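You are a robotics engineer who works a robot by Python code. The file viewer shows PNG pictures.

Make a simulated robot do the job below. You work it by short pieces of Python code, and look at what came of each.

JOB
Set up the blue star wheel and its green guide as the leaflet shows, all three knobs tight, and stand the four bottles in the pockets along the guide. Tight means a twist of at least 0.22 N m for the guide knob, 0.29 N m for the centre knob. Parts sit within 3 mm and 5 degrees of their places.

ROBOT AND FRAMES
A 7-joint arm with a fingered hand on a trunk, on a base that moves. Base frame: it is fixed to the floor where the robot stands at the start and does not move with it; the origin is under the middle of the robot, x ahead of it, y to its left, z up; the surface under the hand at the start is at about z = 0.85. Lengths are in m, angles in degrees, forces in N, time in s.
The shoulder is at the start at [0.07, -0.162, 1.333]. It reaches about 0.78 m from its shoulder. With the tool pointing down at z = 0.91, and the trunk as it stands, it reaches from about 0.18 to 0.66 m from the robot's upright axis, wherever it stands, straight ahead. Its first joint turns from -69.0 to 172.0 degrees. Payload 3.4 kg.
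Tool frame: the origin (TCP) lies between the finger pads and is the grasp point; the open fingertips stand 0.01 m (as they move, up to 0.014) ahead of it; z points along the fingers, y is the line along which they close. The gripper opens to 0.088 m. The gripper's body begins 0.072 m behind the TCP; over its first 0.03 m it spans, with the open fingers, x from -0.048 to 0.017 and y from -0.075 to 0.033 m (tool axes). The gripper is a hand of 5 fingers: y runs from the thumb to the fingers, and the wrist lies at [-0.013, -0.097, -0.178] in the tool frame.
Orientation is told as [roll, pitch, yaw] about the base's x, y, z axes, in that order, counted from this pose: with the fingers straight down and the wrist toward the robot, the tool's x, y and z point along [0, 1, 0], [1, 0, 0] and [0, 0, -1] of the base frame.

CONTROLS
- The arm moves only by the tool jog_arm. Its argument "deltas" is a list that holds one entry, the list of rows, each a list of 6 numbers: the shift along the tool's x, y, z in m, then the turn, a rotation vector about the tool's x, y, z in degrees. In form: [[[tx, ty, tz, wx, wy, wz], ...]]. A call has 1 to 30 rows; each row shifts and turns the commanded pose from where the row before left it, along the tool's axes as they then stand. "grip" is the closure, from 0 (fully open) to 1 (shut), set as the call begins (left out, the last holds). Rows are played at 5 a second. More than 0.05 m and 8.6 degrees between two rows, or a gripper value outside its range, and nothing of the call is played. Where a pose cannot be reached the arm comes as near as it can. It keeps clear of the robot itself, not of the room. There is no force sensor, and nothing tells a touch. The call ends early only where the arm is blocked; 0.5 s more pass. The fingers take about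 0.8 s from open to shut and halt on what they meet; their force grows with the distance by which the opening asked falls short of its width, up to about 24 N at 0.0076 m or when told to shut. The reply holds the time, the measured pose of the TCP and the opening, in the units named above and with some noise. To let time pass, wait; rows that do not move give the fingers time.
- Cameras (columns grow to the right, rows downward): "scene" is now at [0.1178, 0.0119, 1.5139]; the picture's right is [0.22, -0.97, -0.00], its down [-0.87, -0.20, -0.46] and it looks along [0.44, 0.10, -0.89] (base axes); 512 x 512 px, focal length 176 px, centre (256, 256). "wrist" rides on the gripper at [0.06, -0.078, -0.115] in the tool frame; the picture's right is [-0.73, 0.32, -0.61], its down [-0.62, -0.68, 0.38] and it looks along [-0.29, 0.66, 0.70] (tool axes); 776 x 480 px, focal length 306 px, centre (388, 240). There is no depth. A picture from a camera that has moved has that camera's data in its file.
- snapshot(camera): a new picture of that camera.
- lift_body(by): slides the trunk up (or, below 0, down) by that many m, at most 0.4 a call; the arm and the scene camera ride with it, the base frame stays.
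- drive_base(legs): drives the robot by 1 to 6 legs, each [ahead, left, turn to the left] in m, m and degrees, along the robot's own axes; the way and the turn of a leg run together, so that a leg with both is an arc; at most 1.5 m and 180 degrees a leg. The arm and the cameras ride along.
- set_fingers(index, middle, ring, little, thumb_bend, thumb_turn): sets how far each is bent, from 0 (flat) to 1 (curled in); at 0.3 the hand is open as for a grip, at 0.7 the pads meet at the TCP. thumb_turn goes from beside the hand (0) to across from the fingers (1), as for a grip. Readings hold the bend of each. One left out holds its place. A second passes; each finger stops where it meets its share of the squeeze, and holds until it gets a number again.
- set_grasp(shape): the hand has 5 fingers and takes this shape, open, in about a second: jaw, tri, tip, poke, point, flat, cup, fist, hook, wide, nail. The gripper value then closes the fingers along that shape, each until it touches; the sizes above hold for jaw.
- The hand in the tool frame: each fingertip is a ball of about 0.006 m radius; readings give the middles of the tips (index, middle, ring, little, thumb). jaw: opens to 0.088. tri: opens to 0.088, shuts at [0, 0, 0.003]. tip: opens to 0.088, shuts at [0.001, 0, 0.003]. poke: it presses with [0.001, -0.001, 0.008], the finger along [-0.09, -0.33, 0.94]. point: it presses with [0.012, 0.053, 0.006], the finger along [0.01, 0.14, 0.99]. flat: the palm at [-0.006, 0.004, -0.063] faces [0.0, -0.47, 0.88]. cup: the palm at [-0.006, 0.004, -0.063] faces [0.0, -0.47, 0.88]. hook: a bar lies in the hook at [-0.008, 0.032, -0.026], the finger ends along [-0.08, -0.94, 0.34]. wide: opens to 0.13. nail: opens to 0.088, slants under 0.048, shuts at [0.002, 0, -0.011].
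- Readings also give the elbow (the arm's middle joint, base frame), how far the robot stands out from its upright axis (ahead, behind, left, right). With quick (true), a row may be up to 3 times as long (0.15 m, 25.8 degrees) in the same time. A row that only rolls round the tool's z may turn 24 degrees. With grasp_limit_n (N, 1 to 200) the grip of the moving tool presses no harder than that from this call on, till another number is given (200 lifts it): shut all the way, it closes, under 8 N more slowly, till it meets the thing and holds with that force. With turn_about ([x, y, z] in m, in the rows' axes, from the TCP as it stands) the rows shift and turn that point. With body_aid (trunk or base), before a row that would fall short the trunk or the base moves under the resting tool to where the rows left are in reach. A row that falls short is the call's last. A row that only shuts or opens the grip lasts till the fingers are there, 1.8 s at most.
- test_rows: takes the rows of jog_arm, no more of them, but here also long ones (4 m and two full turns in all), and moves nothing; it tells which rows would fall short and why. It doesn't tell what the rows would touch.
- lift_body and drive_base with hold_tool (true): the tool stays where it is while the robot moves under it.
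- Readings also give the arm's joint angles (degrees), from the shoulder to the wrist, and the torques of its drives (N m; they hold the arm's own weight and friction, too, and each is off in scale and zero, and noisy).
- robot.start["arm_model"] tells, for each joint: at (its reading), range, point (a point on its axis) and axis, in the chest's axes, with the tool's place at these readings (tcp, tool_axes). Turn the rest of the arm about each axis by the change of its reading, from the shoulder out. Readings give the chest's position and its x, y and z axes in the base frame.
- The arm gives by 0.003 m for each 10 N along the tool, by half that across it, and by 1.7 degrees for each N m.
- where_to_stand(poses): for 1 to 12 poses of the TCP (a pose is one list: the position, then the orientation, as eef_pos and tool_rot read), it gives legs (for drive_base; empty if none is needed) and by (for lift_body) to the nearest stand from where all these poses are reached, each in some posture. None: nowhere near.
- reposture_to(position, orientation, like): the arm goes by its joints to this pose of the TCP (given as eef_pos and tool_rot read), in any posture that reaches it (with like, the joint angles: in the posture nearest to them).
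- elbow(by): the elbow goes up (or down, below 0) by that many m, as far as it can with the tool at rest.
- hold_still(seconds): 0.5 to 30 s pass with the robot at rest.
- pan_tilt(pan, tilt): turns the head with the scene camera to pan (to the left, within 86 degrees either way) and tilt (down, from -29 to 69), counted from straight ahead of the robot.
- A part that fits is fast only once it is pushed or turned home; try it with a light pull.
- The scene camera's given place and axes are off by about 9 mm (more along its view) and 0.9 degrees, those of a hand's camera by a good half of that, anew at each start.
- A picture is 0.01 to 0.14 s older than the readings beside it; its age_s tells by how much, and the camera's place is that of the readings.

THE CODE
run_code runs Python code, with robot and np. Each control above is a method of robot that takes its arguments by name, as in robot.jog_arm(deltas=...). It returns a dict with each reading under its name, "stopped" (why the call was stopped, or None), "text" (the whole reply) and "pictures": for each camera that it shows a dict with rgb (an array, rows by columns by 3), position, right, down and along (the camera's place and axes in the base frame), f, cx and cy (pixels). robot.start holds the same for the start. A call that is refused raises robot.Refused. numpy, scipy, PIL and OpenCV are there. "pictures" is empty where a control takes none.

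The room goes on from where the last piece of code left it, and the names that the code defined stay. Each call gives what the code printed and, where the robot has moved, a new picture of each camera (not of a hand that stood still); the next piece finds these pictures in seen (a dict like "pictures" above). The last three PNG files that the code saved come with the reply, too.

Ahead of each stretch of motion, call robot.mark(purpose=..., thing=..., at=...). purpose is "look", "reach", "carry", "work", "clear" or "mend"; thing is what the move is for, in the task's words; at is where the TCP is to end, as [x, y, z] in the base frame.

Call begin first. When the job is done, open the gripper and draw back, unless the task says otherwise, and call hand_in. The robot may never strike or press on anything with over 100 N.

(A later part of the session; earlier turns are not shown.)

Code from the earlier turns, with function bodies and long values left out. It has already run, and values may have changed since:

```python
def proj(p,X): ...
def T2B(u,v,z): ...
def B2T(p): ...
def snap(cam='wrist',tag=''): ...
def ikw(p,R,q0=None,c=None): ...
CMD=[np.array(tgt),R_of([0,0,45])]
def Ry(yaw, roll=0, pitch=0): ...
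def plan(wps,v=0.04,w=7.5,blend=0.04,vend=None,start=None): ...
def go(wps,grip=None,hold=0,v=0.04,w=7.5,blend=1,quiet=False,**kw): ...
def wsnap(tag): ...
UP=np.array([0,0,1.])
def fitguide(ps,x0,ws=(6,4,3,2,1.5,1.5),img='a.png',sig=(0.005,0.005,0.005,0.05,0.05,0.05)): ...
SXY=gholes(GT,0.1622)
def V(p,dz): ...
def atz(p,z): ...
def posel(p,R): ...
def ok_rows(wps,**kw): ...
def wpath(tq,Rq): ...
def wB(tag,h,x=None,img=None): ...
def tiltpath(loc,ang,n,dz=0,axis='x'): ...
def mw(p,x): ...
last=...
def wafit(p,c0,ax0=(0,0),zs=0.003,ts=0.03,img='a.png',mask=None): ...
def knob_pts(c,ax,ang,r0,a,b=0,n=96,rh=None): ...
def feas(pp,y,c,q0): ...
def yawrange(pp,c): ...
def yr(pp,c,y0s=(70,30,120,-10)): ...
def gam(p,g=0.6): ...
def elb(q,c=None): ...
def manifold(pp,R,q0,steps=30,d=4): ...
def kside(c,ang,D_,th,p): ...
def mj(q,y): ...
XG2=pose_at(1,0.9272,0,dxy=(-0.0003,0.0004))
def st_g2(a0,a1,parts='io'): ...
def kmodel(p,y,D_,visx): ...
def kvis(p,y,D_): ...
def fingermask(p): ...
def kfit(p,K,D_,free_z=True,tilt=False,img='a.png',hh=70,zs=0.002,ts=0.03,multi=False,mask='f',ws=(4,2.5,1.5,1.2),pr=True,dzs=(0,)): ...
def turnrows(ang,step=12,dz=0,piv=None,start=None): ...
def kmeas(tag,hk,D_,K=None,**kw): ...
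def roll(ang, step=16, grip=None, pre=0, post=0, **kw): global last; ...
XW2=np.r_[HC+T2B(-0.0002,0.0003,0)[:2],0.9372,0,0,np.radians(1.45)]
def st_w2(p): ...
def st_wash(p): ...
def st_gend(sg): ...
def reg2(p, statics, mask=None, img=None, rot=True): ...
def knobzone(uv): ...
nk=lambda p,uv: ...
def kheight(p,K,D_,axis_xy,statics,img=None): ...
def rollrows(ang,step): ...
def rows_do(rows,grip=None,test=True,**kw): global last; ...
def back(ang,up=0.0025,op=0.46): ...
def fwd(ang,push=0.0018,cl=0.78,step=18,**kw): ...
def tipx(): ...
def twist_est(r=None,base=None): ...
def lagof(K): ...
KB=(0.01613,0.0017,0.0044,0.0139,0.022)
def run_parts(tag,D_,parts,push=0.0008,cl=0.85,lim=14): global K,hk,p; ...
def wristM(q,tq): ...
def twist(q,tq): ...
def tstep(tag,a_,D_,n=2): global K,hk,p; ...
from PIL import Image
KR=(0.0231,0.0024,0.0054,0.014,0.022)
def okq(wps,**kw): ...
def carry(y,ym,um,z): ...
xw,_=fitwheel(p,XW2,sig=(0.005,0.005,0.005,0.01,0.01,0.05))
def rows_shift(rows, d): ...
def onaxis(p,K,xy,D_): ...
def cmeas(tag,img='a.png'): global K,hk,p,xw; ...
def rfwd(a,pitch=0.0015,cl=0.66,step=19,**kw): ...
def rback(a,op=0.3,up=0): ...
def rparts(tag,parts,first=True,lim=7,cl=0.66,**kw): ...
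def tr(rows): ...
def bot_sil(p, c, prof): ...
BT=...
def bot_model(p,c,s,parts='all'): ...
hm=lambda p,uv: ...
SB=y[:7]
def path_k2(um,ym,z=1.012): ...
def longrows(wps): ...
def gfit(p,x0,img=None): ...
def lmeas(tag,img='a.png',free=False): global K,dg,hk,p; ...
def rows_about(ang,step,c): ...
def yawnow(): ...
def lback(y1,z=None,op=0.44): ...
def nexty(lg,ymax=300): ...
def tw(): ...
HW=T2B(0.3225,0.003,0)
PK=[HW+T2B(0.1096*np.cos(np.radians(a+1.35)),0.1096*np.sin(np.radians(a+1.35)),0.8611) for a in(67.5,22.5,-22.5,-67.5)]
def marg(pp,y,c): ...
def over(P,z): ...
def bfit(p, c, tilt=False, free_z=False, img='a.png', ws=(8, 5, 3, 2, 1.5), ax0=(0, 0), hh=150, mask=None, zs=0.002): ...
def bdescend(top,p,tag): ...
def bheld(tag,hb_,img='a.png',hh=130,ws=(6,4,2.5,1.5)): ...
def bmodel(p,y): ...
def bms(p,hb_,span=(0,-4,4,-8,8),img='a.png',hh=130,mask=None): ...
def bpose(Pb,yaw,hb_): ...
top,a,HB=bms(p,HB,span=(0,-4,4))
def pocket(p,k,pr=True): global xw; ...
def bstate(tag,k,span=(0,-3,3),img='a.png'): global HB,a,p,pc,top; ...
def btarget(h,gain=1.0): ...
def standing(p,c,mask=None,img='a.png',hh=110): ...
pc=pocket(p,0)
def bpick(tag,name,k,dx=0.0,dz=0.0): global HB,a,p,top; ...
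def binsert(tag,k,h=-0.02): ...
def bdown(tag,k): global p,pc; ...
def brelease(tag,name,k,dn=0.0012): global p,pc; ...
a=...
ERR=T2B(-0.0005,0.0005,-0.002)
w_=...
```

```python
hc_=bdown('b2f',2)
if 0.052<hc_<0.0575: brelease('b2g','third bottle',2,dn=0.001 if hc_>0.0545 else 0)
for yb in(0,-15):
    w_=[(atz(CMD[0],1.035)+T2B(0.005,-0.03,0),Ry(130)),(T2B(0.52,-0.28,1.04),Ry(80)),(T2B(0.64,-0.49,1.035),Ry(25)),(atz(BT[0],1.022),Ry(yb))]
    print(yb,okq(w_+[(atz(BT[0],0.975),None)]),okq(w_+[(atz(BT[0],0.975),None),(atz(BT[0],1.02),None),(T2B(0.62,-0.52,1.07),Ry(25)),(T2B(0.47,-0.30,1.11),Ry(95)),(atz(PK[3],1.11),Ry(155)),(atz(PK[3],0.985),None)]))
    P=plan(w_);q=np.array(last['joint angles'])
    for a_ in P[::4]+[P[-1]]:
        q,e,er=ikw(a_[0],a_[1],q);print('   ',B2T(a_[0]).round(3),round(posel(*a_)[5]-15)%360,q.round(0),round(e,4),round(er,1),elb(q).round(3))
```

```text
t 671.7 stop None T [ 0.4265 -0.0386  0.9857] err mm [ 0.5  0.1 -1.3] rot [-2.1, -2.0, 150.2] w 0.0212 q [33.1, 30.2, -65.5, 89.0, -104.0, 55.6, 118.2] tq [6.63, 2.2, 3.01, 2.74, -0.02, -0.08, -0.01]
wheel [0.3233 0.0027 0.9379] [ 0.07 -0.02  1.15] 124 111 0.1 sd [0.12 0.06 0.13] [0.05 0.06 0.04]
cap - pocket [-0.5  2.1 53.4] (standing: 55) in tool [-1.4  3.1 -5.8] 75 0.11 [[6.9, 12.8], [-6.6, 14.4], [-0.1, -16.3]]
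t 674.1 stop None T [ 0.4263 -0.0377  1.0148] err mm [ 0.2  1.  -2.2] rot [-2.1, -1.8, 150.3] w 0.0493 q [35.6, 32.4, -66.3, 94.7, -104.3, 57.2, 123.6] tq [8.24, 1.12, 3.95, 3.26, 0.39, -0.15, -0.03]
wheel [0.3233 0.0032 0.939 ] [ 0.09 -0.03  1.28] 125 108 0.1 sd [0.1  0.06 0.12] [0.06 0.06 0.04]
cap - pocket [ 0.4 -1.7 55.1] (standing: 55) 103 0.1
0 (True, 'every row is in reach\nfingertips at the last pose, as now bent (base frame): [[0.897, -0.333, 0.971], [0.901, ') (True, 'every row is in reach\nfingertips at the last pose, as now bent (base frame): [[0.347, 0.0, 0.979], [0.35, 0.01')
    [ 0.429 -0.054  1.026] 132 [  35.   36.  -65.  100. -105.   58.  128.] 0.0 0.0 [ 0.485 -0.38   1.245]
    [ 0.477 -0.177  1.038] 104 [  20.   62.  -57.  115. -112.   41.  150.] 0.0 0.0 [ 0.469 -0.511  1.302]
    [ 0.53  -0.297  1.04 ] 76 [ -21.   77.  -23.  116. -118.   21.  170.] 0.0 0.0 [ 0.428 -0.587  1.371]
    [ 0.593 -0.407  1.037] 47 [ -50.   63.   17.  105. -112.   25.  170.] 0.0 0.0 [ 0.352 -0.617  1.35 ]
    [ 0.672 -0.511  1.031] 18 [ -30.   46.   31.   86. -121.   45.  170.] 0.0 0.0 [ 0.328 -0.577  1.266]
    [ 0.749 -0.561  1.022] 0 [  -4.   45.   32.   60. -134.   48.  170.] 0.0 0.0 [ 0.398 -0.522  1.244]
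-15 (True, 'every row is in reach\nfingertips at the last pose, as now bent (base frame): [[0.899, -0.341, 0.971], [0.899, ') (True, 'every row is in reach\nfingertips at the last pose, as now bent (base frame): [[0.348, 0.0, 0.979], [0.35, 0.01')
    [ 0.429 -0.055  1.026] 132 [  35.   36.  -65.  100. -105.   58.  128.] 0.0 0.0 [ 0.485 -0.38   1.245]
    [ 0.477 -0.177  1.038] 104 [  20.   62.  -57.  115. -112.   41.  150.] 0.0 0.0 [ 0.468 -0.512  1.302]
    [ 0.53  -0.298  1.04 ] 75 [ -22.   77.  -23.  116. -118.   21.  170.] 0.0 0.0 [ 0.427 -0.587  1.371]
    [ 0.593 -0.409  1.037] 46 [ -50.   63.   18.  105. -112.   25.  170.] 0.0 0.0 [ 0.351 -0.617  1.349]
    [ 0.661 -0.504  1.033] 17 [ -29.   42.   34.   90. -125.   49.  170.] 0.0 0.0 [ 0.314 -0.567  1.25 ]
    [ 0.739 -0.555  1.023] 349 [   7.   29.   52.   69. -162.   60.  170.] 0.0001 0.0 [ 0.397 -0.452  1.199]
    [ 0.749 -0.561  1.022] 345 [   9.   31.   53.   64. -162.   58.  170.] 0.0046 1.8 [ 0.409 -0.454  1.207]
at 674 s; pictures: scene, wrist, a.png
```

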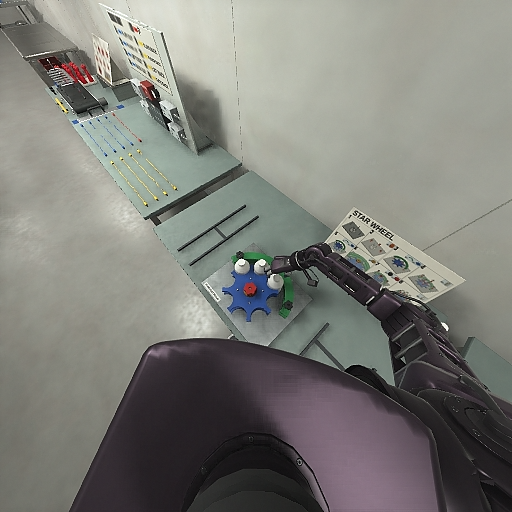

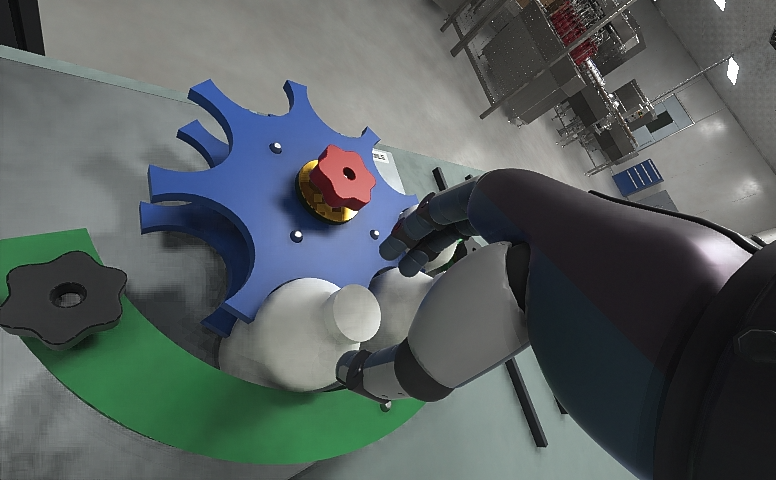

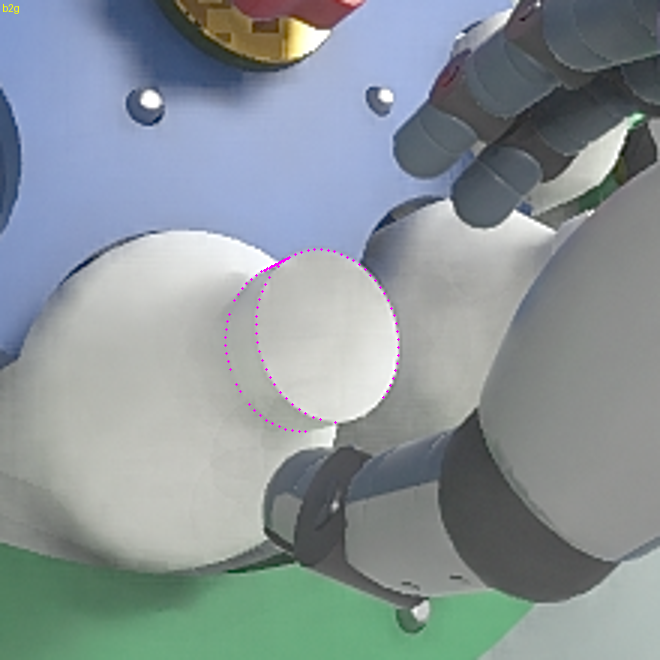

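```python
robot.mark(purpose='reach',thing='fourth bottle',at=[float(x) for x in atz(BT[0],0.974)])
w_=[(atz(CMD[0],1.033)+T2B(0.005,-0.03,0),Ry(134)),(T2B(0.48,-0.30,1.04),Ry(122)),(T2B(0.56,-0.48,1.04),Ry(85)),(T2B(0.69,-0.555,1.032),Ry(28)),(atz(BT[0],1.022),Ry(0))]
P=plan(w_);q=np.array(last['joint angles']);mx=0
for n,a_ in enumerate(P):
    q,e,er=ikw(a_[0],a_[1],q);mx=max(mx,q[6])
    if n%4==0 or n==len(P)-1:print('   ',B2T(a_[0]).round(3),round(posel(*a_)[5]-15)%360,q.round(0),round(e,4),round(er,1),elb(q).round(3))
if mx<165 and ok_rows(w_) and ok_rows(w_+[(atz(BT[0],0.975),None)]):
    go(w_)
    p=wsnap('b1a');top,a=bfit(p,V(BT[0],SB[6]),free_z=True,hh=130,ws=(14,10,6,4,2.5,1.5));print(last['elbow'])
```

```text
[ 0.429 -0.055  1.025] 134 [  36.   36.  -66.   99. -104.   59.  126.] 0.0 0.0 [ 0.486 -0.377  1.246]
    [ 0.459 -0.203  1.037] 127 [ 24.  63. -61. 113. -94.  49. 119.] 0.0 0.0 [ 0.476 -0.511  1.313]
    [ 0.502 -0.35   1.04 ] 112 [  8.  87. -59. 107. -54.  30.  83.] 0.0 0.0 [ 0.453 -0.579  1.415]
    [ 0.565 -0.481  1.04 ] 83 [  7.  94. -74.  87.   6.  34.  43.] 0.0 0.0 [ 0.445 -0.589  1.451]
    [ 0.631 -0.521  1.036] 54 [  9.  91. -74.  76.  24.  28.  52.] 0.0 0.0 [ 0.446 -0.587  1.436]
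    [ 0.696 -0.555  1.031] 25 [ 13.  87. -73.  67.  25.  15.  74.] 0.0 0.0 [ 0.451 -0.581  1.413]
    [ 0.749 -0.561  1.022] 0 [  57.   79. -117.   60.   17.    0.  108.] 0.0 0.0 [ 0.482 -0.549  1.398]
t 680.1 stop None T [ 0.7483 -0.5587  1.0212] err mm [-0.4  2.1 -0.8] rot [-0.3, -0.2, 15.1] w 0.0493 q [57.4, 80.0, -117.3, 62.5, 8.3, -2.1, 115.5] tq [4.4, 7.24, 2.46, -1.7, 0.05, -0.17, -0.03]
b1a cap [ 0.7471 -0.5587  0.981 ] base [ 0.7471 -0.5587  0.8495] tilt [0. 0.] in tool [ 0.  -1.8 39.3] 137 0.12 [0.07 0.04 0.15]
[0.6066, -0.4103, 1.4013]
at 680 s; pictures: scene, wrist, a.png
```

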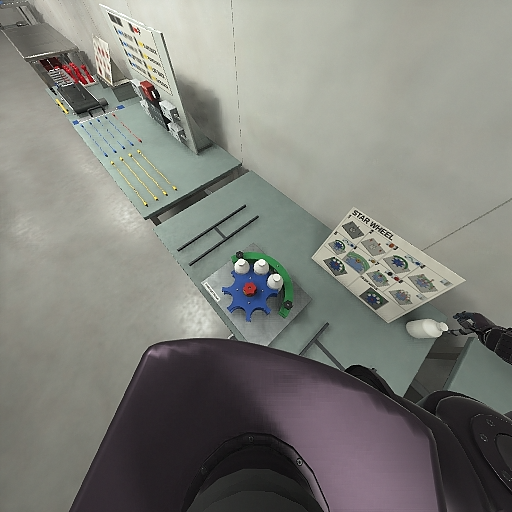

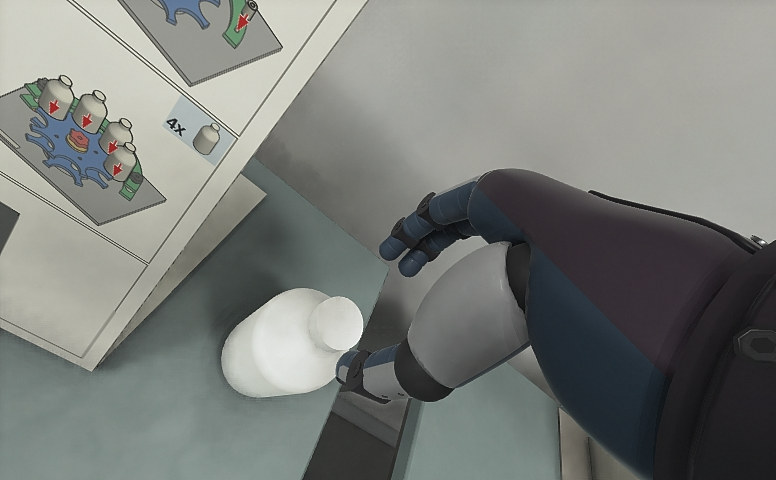

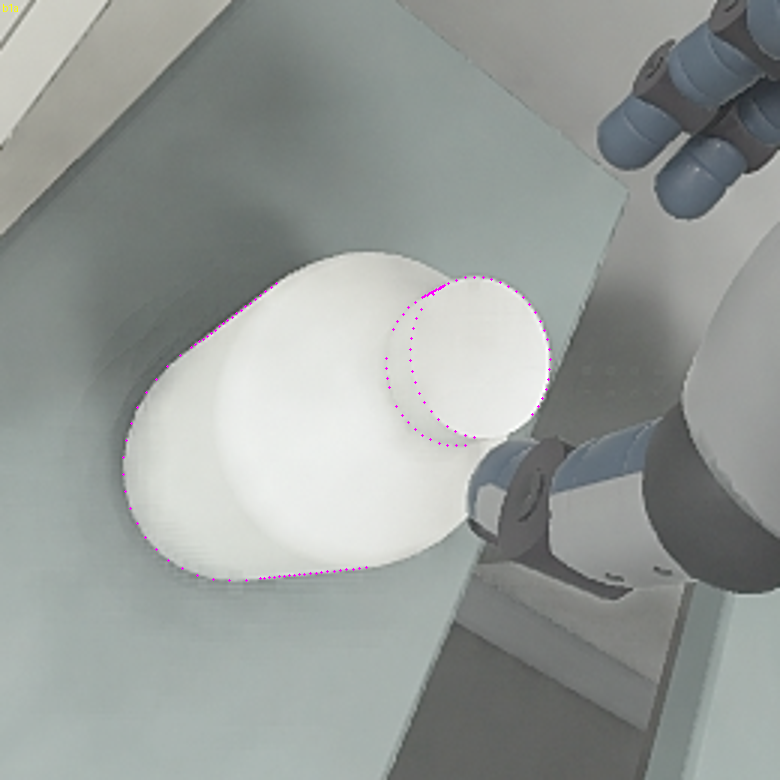

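```python
p,(top,a)=bdescend(top,p,'b1b');print(last['fingertips'])
```

```text
[ 0.747  -0.5614  0.9749]
t 681.6 stop None T [ 0.7458 -0.5604  0.9731] err mm [-1.3  0.9 -1.8] rot [-0.3, -0.2, 15.1] w 0.0493 q [31.9, 72.1, -90.3, 50.1, 5.9, 1.5, 113.3] tq [4.1, 10.48, 2.46, -1.59, -0.01, -0.2, 0.02]
b1b cap [ 0.746  -0.5599  0.9803] base [ 0.746  -0.5599  0.8488] tilt [0. 0.] in tool [ 0.8  0.  -7.5] 130 0.11 [0.06 0.03 0.1 ]
[[0.0067, 0.0309, 0.0025], [-0.0073, 0.031, 0.0028], [-0.0206, -0.0062, -0.0472], [-0.0312, -0.0069, -0.0519], [0.0001, -0.0311, 0.0017]]
at 682 s; pictures: scene, wrist, a.png
```

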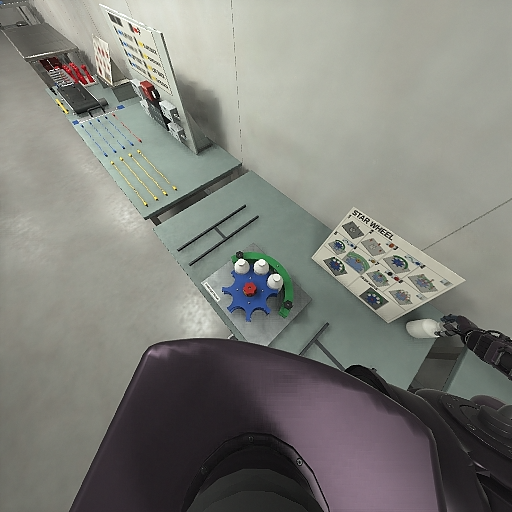

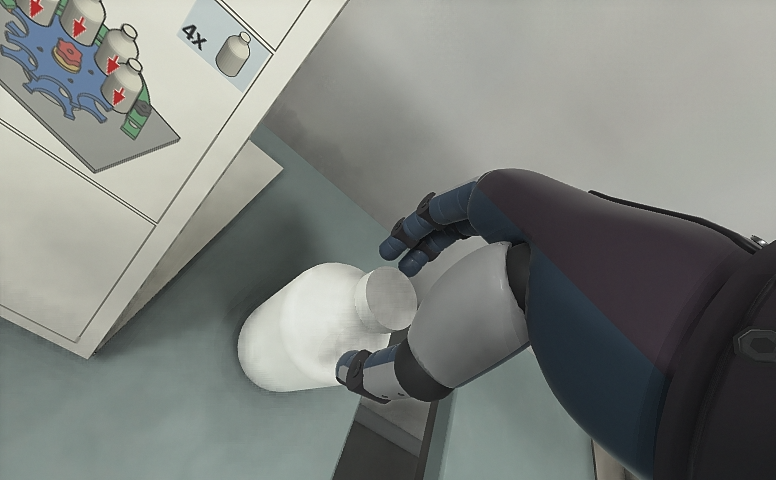

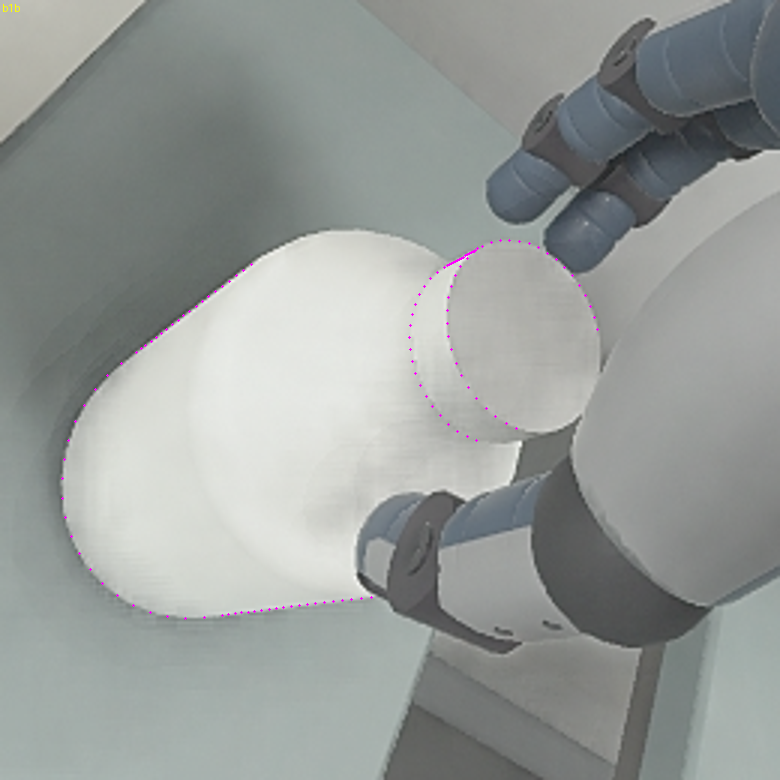

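```python
bpick('b1c','fourth bottle',3,dx=0.0005,dz=0.001)
ERR=T2B(0.0005,0.0008,-0.0025)
if np.degrees(np.hypot(*a[:2]))<6 and HB[0][2]<-0.005:
    w_=[bpose(T2B(0.69,-0.555,0.91),26,HB),bpose(T2B(0.56,-0.48,0.955),82,HB),bpose(T2B(0.46,-0.30,0.99),122,HB),bpose(atz(PK[3],0.99)-ERR+T2B(0.004,-0.012,0),155,HB),bpose(atz(PK[3],0.969)-ERR,155,HB)]
    if ok_rows(w_) and ok_rows(w_+[bpose(atz(PK[3],0.861),155,HB)]):
        go(w_,v=0.035,w=7);bstate('b1d',3)
```

```text
t 682.7 stop None T [ 0.7489 -0.5596  0.9724] err mm [ 1.8  1.3 -1.5] rot [-0.3, -0.2, 15.1] w 0.0237 q [31.8, 71.9, -90.2, 49.8, 5.9, 1.5, 113.2] tq [3.53, 10.65, 2.57, -1.34, -0.02, -0.13, -0.02]
[[0.0073, 0.018, 0.0028], [-0.0075, 0.0164, 0.0033], [-0.0219, -0.0055, -0.0491], [-0.0303, -0.0055, -0.0538], [-0.0001, -0.0167, 0.0022]]
t 684.1 stop None T [ 0.7465 -0.5607  1.0034] err mm [-0.5  0.1 -0.5] rot [-0.3, -0.2, 15.1] w 0.0223 q [43.6, 77.9, -102.9, 59.0, 7.2, -1.4, 114.6] tq [3.6, 9.3, 2.88, -2.0, -0.03, -0.05, 0.01]
b1c cap [ 0.7496 -0.5596  1.0108] base [ 0.7445 -0.556   0.8795] tilt [ 2.2 -1.6] in tool [ 1.   2.7 -8.1] [-1.8  2.4] 96 120 0.1
[[0.0078, 0.0164, 0.004], [-0.0077, 0.0158, 0.0028], [-0.0208, -0.0041, -0.0548], [-0.0308, -0.0051, -0.0587], [-0.0001, -0.0167, 0.0022]]
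t 690.0 stop None T [ 0.3683 -0.0957  1.0929] err mm [-0.7  2.2 -1.9] rot [-1.5, -2.3, 169.8] w 0.0213 q [38.4, 39.9, -66.3, 117.2, -98.0, 70.7, 122.9] tq [6.79, 2.48, 4.17, 3.6, 0.3, -0.31, 0.02]
b1d cap [ 0.3657 -0.0968  1.1005] base [ 0.3652 -0.0992  0.9691] tilt [0.2 1. ] in tool [ 2.   3.1 -7.7] [-2.5  2.6] 94 120 0.18
wheel [0.3227 0.0027 0.9387] [ 0.13 -0.03  1.26] 54 47 0.09 sd [0.13 0.15 0.25] [0.13 0.12 0.07]
   base - pocket mm [-1.8 -1.2 30.4] cap - pocket [-1.3  1.2] tips [[7.6, 16.9], [-6.4, 15.2], [0.9, -17.5]]
at 690 s; pictures: scene, wrist, a.png
```

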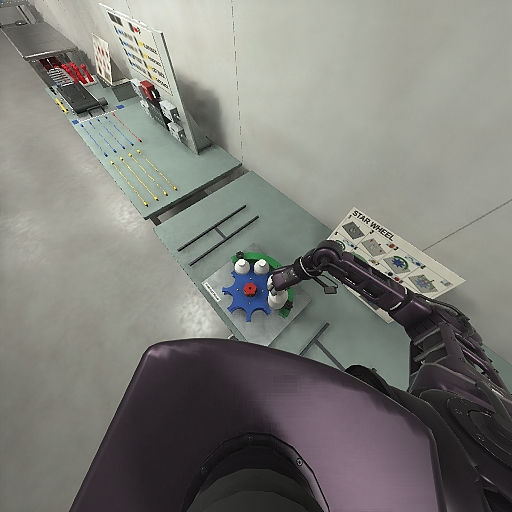

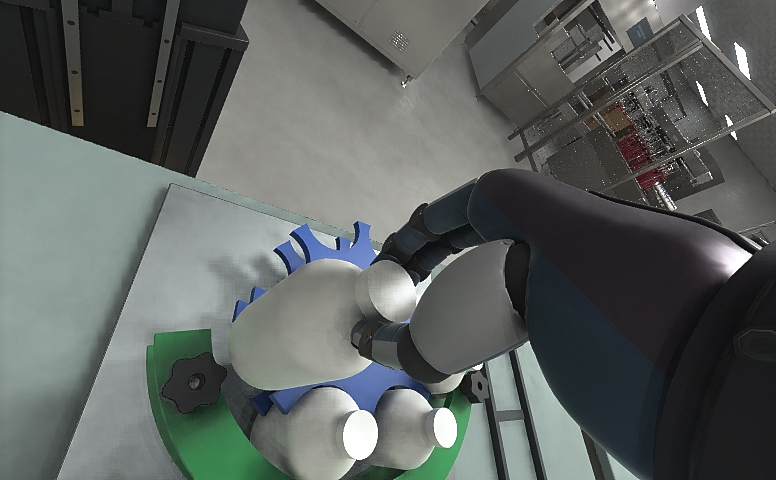

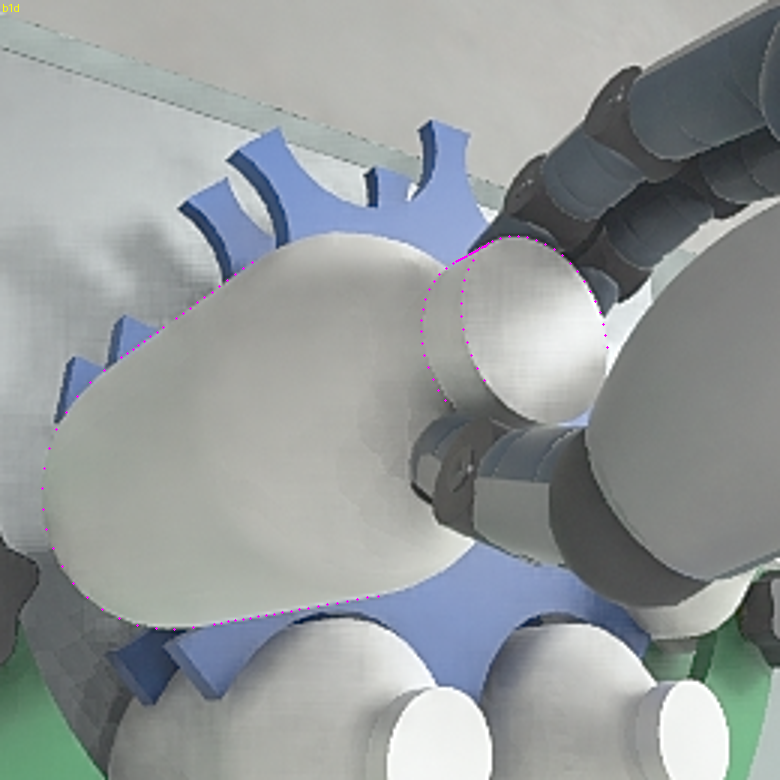

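```python
t0=btarget(0.026,gain=0.8);t1=btarget(0.004,gain=0.8);w_=[(t0[0],t0[1],0.005),(t1[0],t1[1],0.008)]
if ok_rows(w_,w=1.5): go(w_,w=1.5)
bstate('b1e',3,span=(0,-2,2),img='b.png')
off=(top-a*SB[6]-pc)[:2]
if np.linalg.norm(off)<0.003 and (top-a*SB[6]-pc)[2]<0.007:
    t1=btarget(0.001,gain=0.8);t2=btarget(-0.02,gain=0.8);w_=[(t1[0],t1[1],0.004),(t2[0],t2[1],0.006)]
    if ok_rows(w_,w=1.5): go(w_,w=1.5)
    bstate('b1f',3,span=(0,))
```

```text
t 692.1 stop None T [ 0.3699 -0.0975  1.0659] err mm [-0.5  1.1 -2.6] rot [-2.5, -2.6, 169.9] w 0.0214 q [37.8, 40.7, -70.0, 114.0, -98.7, 65.5, 118.5] tq [6.69, 2.76, 3.8, 3.65, 0.34, -0.27, 0.06]
b1e cap [ 0.3676 -0.0985  1.0738] base [ 0.3687 -0.0959  0.9424] tilt [-0.5 -1.1] in tool [ 2.2  3.1 -7.7] [-1.3  2.6] 96 119 0.18
wheel [0.3231 0.0025 0.9383] [-0.11 -0.04  1.31] 54 43 0.11 sd [0.16 0.15 0.23] [0.21 0.12 0.11]
   base - pocket mm [1.2 2.2 4.1] cap - pocket [ 0.1 -0.4] tips [[7.5, 18.2], [-6.4, 15.2], [0.0, -16.8]]
t 693.8 stop None T [ 0.3697 -0.0974  1.0417] err mm [-0.4  1.4 -2.7] rot [-1.7, -2.7, 169.8] w 0.0189 q [37.3, 39.4, -72.6, 109.5, -98.6, 63.2, 115.5] tq [7.28, 2.24, 3.83, 3.75, 0.34, -0.07, 0.06]
b1f cap [ 0.3681 -0.0994  1.0486] base [ 0.3674 -0.0981  0.9171] tilt [ 0.3 -0.6] in tool [ 3.1  1.8 -7.2] [-1.3  2.2] 87 111 0.15
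wheel [0.3236 0.0023 0.938 ] [ 0.06 -0.03  1.2 ] 63 55 0.1 sd [0.16 0.12 0.2 ] [0.13 0.11 0.11]
   base - pocket mm [ -0.5   0.3 -20.9] cap - pocket [ 0.3 -1. ] tips [[6.8, 15.0], [-6.8, 12.9], [0.6, -16.5]]
at 694 s; pictures: scene, wrist, b.png, a.png
```

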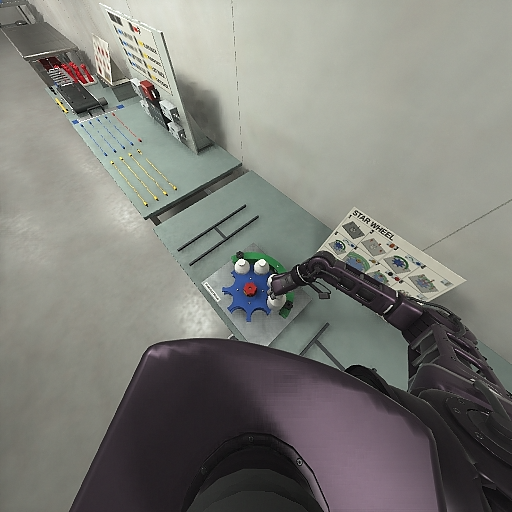

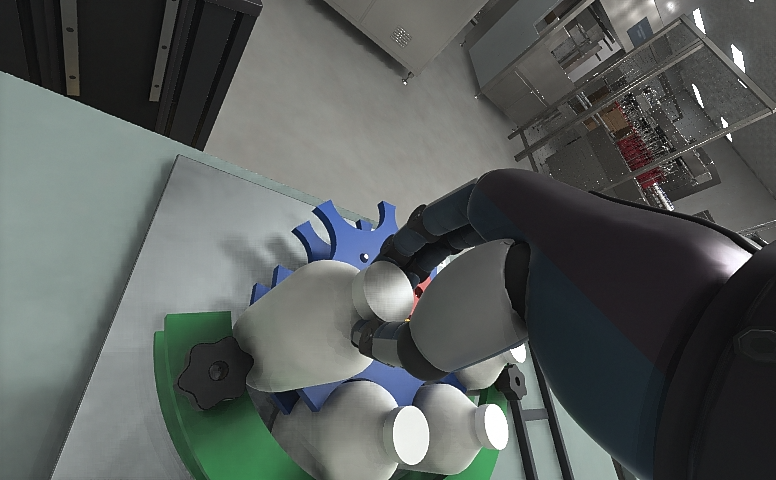

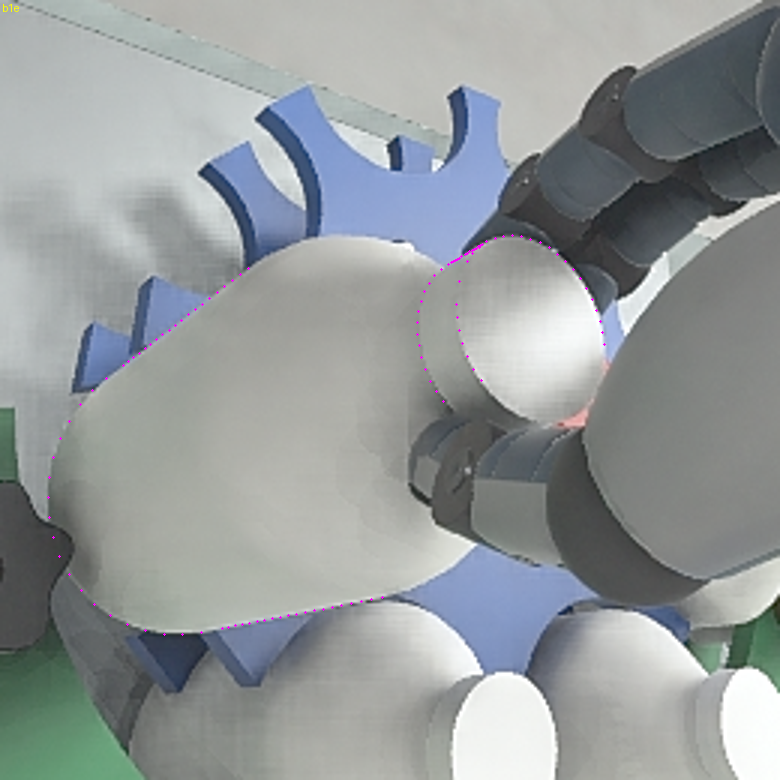

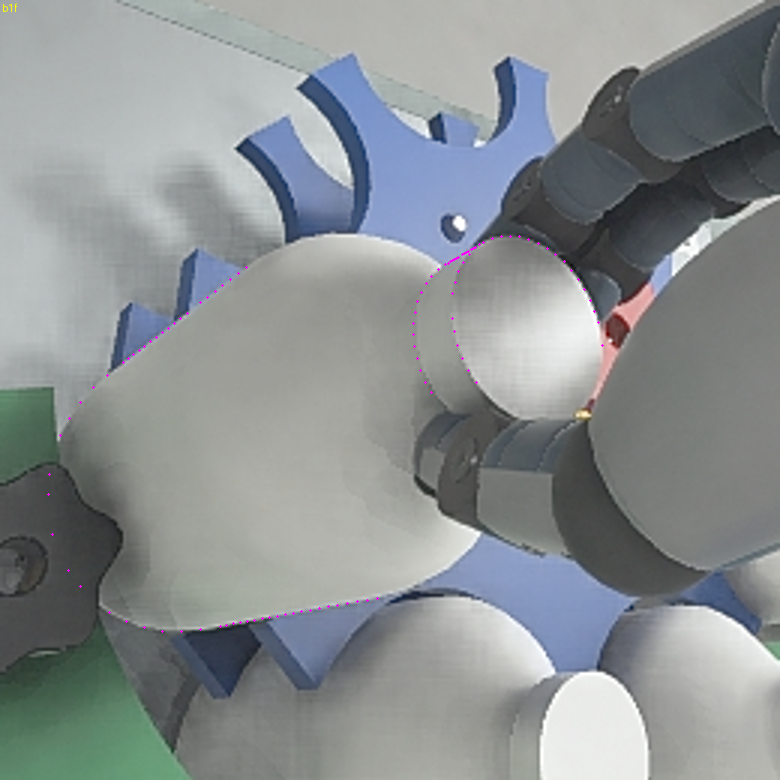

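```python
hc_=bdown('b1g',3)
if 0.051<hc_<0.0575: brelease('b1h','fourth bottle',3,dn=0.001 if hc_>0.0545 else 0)
```

```text
t 696.3 stop None T [ 0.3697 -0.0963  0.9878] err mm [-0.3  2.  -1. ] rot [-1.5, -2.0, 169.8] w 0.0179 q [33.6, 36.0, -74.3, 99.5, -100.1, 59.5, 108.0] tq [6.29, 2.89, 2.81, 2.97, 0.07, 0.28, 0.06]
wheel [0.3224 0.0032 0.9383] [ 0.09 -0.08  1.14] 58 55 0.1 sd [0.12 0.11 0.13] [0.09 0.07 0.07]
cap - pocket [ 0.2 -0.4 55.4] (standing: 55) in tool [ 2.9  2.1 -6.4] 75 0.21 [[6.5, 16.3], [-7.2, 13.9], [0.8, -16.6]]
t 697.0 stop None T [ 0.3714 -0.0965  0.9875] err mm [ 1.4  1.7 -0.3] rot [-1.5, -2.0, 169.8] w 0.0197 q [33.6, 35.9, -74.3, 99.3, -100.0, 59.5, 107.8] tq [5.99, 2.85, 2.72, 2.52, 0.02, 0.34, 0.0]
t 699.2 stop None T [ 0.3706 -0.097   1.0161] err mm [ 0.6  1.2 -1.7] rot [-1.4, -1.9, 169.8] w 0.0513 q [35.4, 37.8, -73.4, 105.2, -100.1, 61.9, 112.6] tq [7.31, 2.04, 3.75, 3.14, 0.44, -0.1, -0.04]
wheel [0.323  0.0031 0.9383] [0.05 0.08 1.13] 66 59 0.11 sd [0.23 0.15 0.3 ] [0.1  0.12 0.07]
cap - pocket [ 0.4  0.3 55.2] (standing: 55) 135 0.11
at 699 s; pictures: scene, wrist, a.png
```

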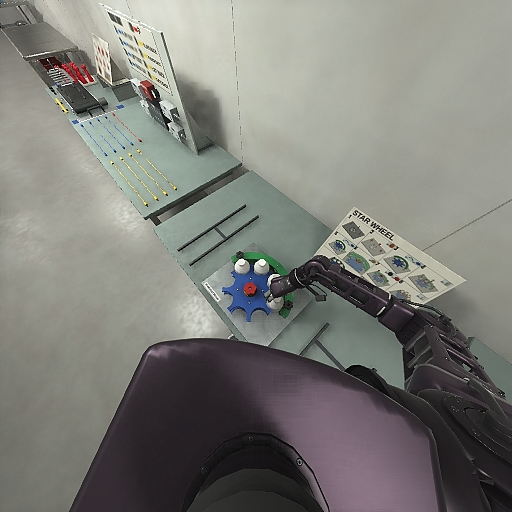

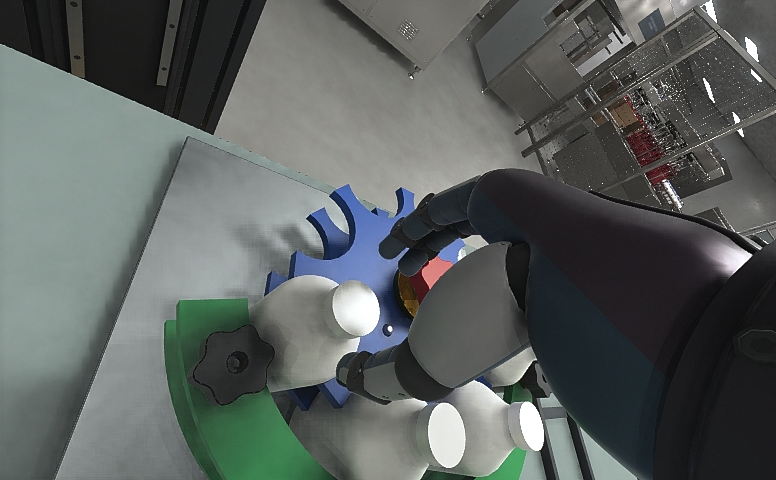

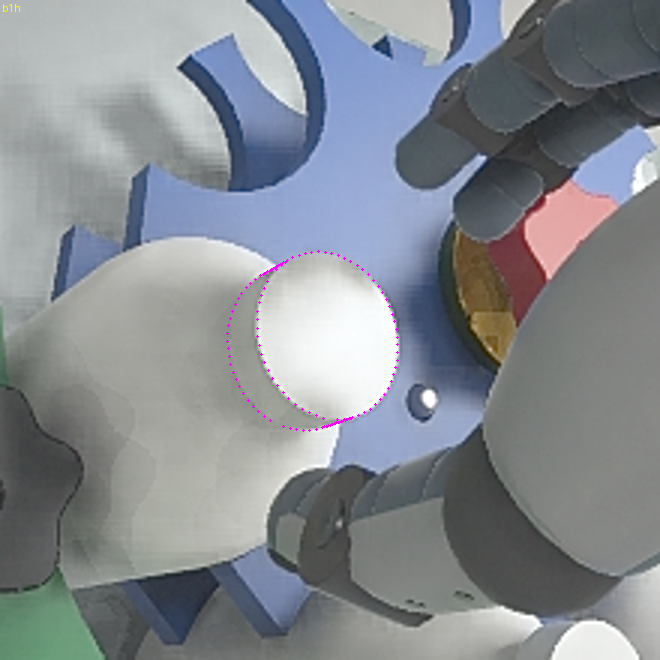

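```python
end=T2B(0.42,-0.27,1.10)
robot.mark(purpose='clear',thing='star wheel and bottles',at=[float(x) for x in end])
w_=[(V(CMD[0],0.035)+T2B(0.003,-0.01,0),Ry(150)),(end,Ry(112))]
if ok_rows(w_): go(w_,grip=0.0)
pf=wsnap('final');psf=snap('scene','sfinal')
pc=pocket(pf,0)
xg=fitguide([pf],np.r_[XG2[:3]+(xw[:3]-XW2[:3]),XG2[3:]],img=None)
print('guide - wheel mm',(B2T(xg[:3]-xw[:3])*1e3).round(1))
for k in range(4):
    pc=pocket(pf,k,pr=False);y,i=standing(pf,pc+UP*(SB[6]-0.0761),img=None);print(k,(B2T(y-pc)*1e3).round(1),i['n'],i['med'])
Kc=kfit(pf,np.r_[atz(xw,xw[2]+0.0316),np.radians(24.6)],KR,img=None)
Kc=kfit(pf,np.r_[atz(SXY[0],xw[2]+0.0235),np.radians(51.3)],KB,img=None)
uv=proj(pf,atz(HW,0.92)[None])[0];print(uv)
Image.fromarray(pf['rgb']).crop((int(uv[0]-170),max(0,int(uv[1]-130)),int(uv[0]+170),int(uv[1]+170))).resize((1360,1200),Image.BICUBIC).save('a.png')
Image.fromarray(psf['rgb']).crop((150,180,480,400)).resize((1320,880),Image.BICUBIC).save('b.png')
```

```text
t 701.4 stop None T [ 0.4205 -0.2696  1.098 ] err mm [ 0.5  0.4 -2. ] rot [0.0, 0.3, 126.8] w 0.0852 q [16.5, 85.7, -62.5, 135.8, -107.0, 30.1, 145.6] tq [3.08, 7.48, 3.31, 2.65, 0.12, -0.27, 0.0]
wheel [0.3229 0.002  0.938 ] [-0.12  0.16  1.16] 110 96 0.1 sd [0.38 0.59 0.57] [0.12 0.12 0.08]
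guide [0.3225 0.0038 0.9377] [-0.01  0.38  0.74] 166 0.1 sd [0.11 0.83 0.78] [0.19 0.22 0.11]
[[0.3931, -0.1422, 0.9373], [0.4847, 0.0059, 0.9366], [0.3893, 0.1516, 0.9372]]
guide - wheel mm [-0.3  1.8 -0.3]
0 [ 2.8 -1.2 49.9] 18 0.07
1 [ 0.   0.  55.4] 0 nan
2 [ 12.  109.3 -20.4] 103 0.57
3 [ 1.1  1.6 55.2] 121 0.19
final knob [0.3227 0.0034 0.9689] lobe 24.5 tilt [0. 0.] in tool [-10.6 289.5 128.3] 181 213 0.1 [0.39 0.8  0.61]
final knob [ 0.3935 -0.1407  0.9593] lobe 52.3 tilt [0. 0.] in tool [-22.7 129.5 138.6] 159 219 0.19 [0.18 0.57 0.72]
[384.33807959 179.74997067]
at 701 s; pictures: scene, wrist, a.png, b.png
```

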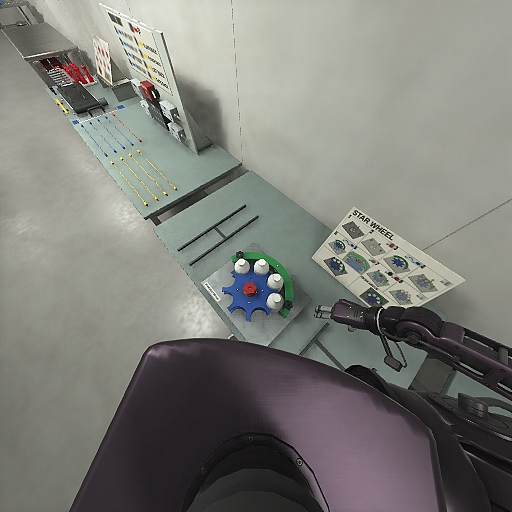

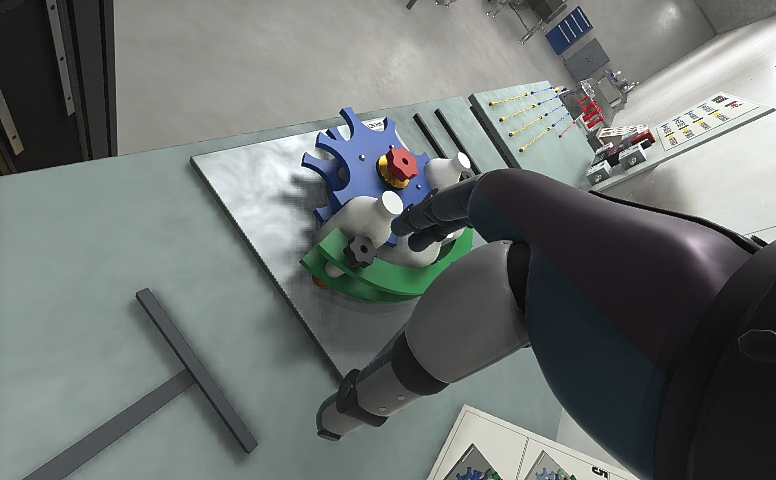

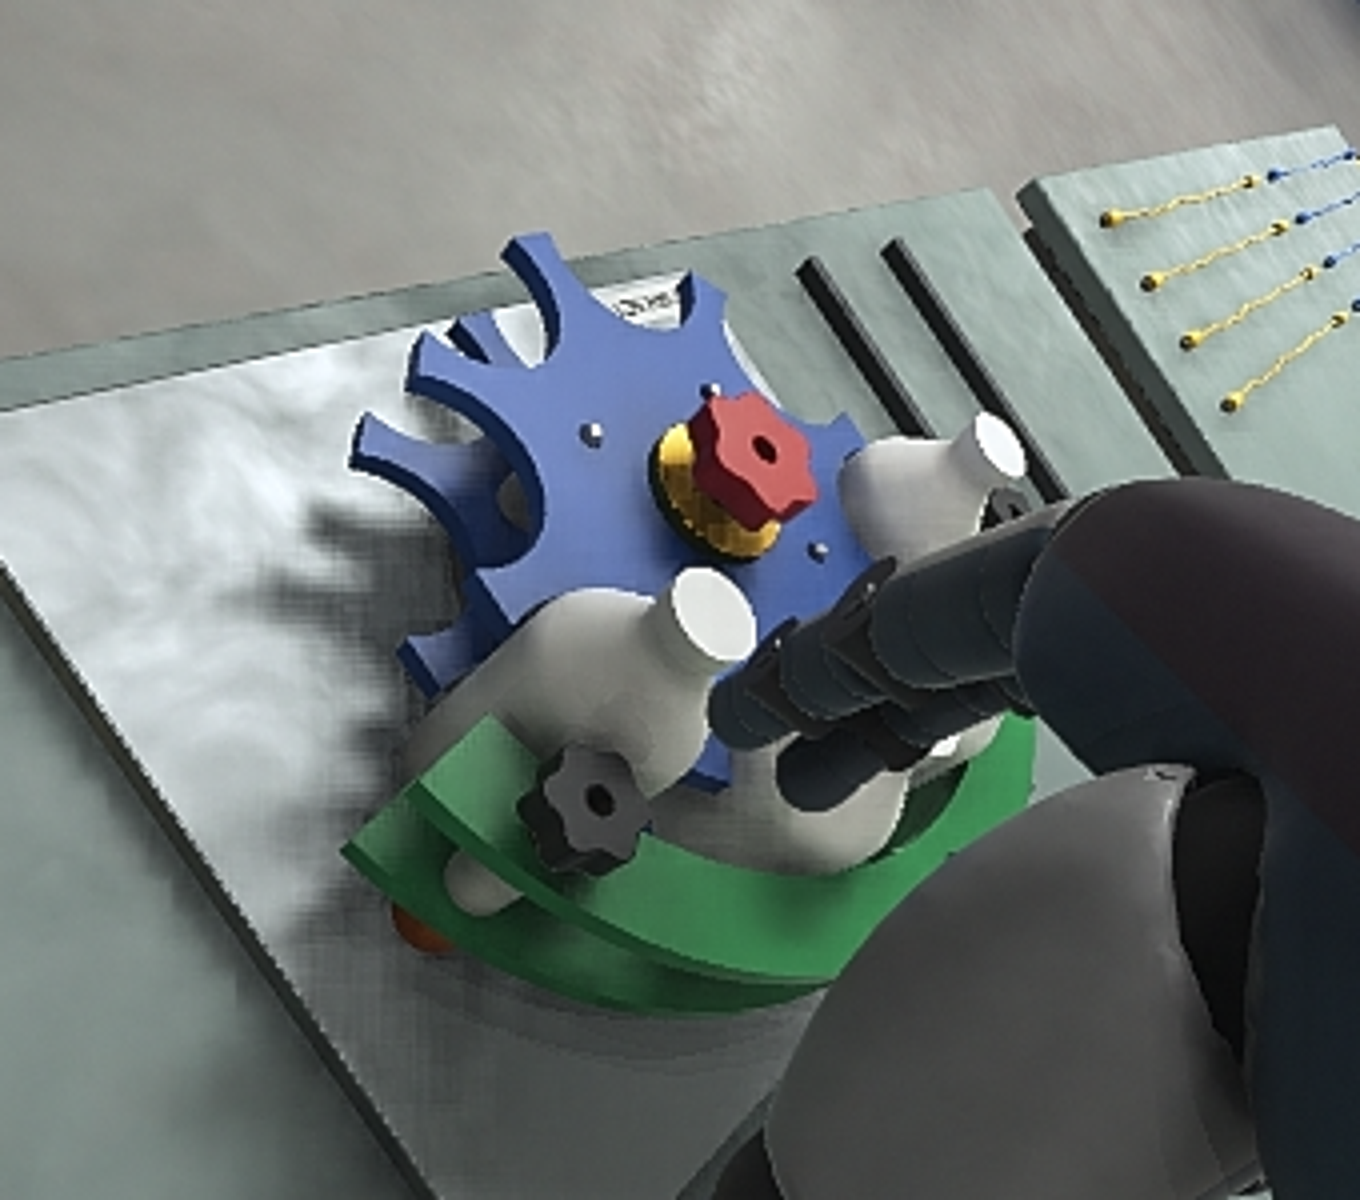

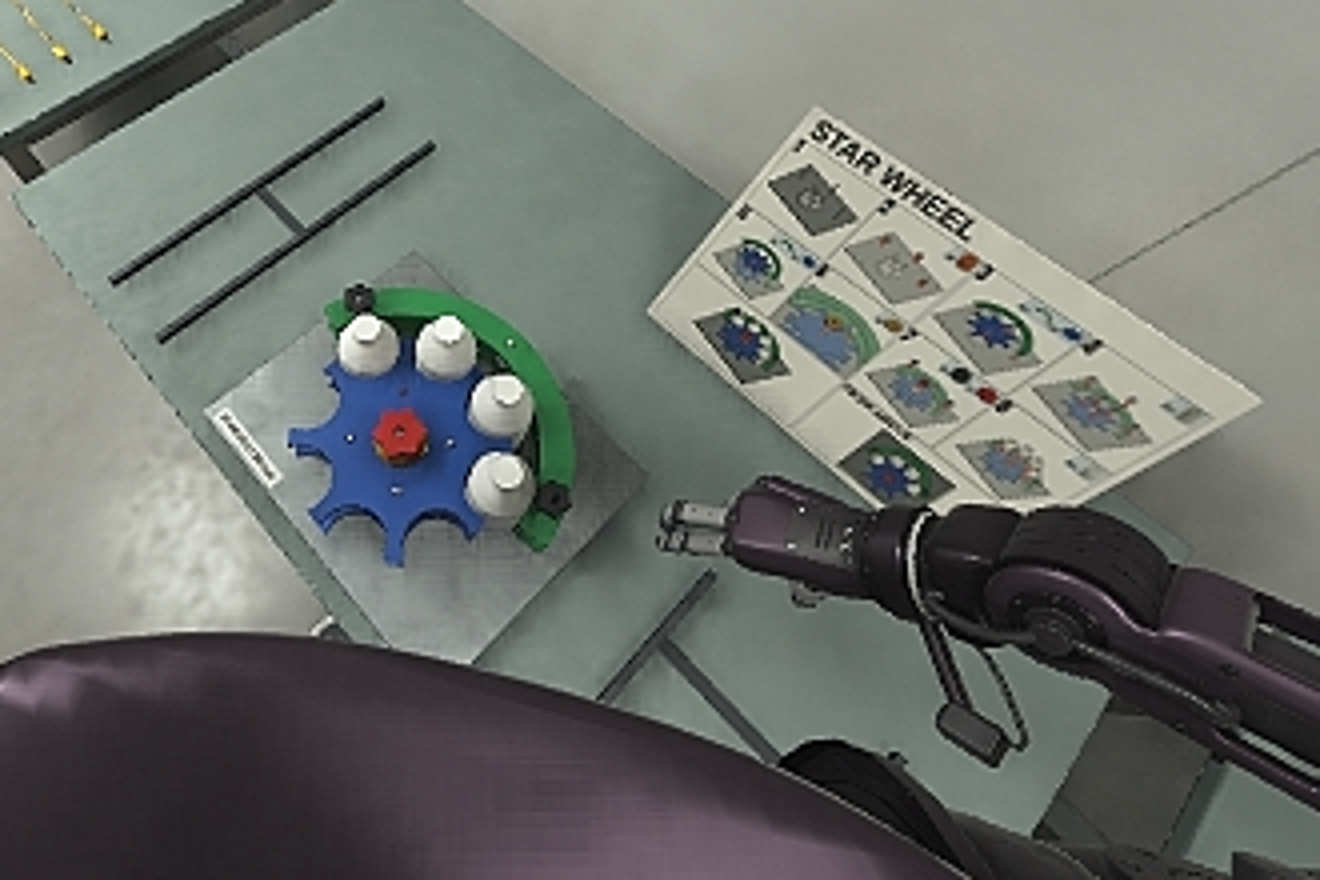

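Request:
hand_in()

```text
Handed in.
```

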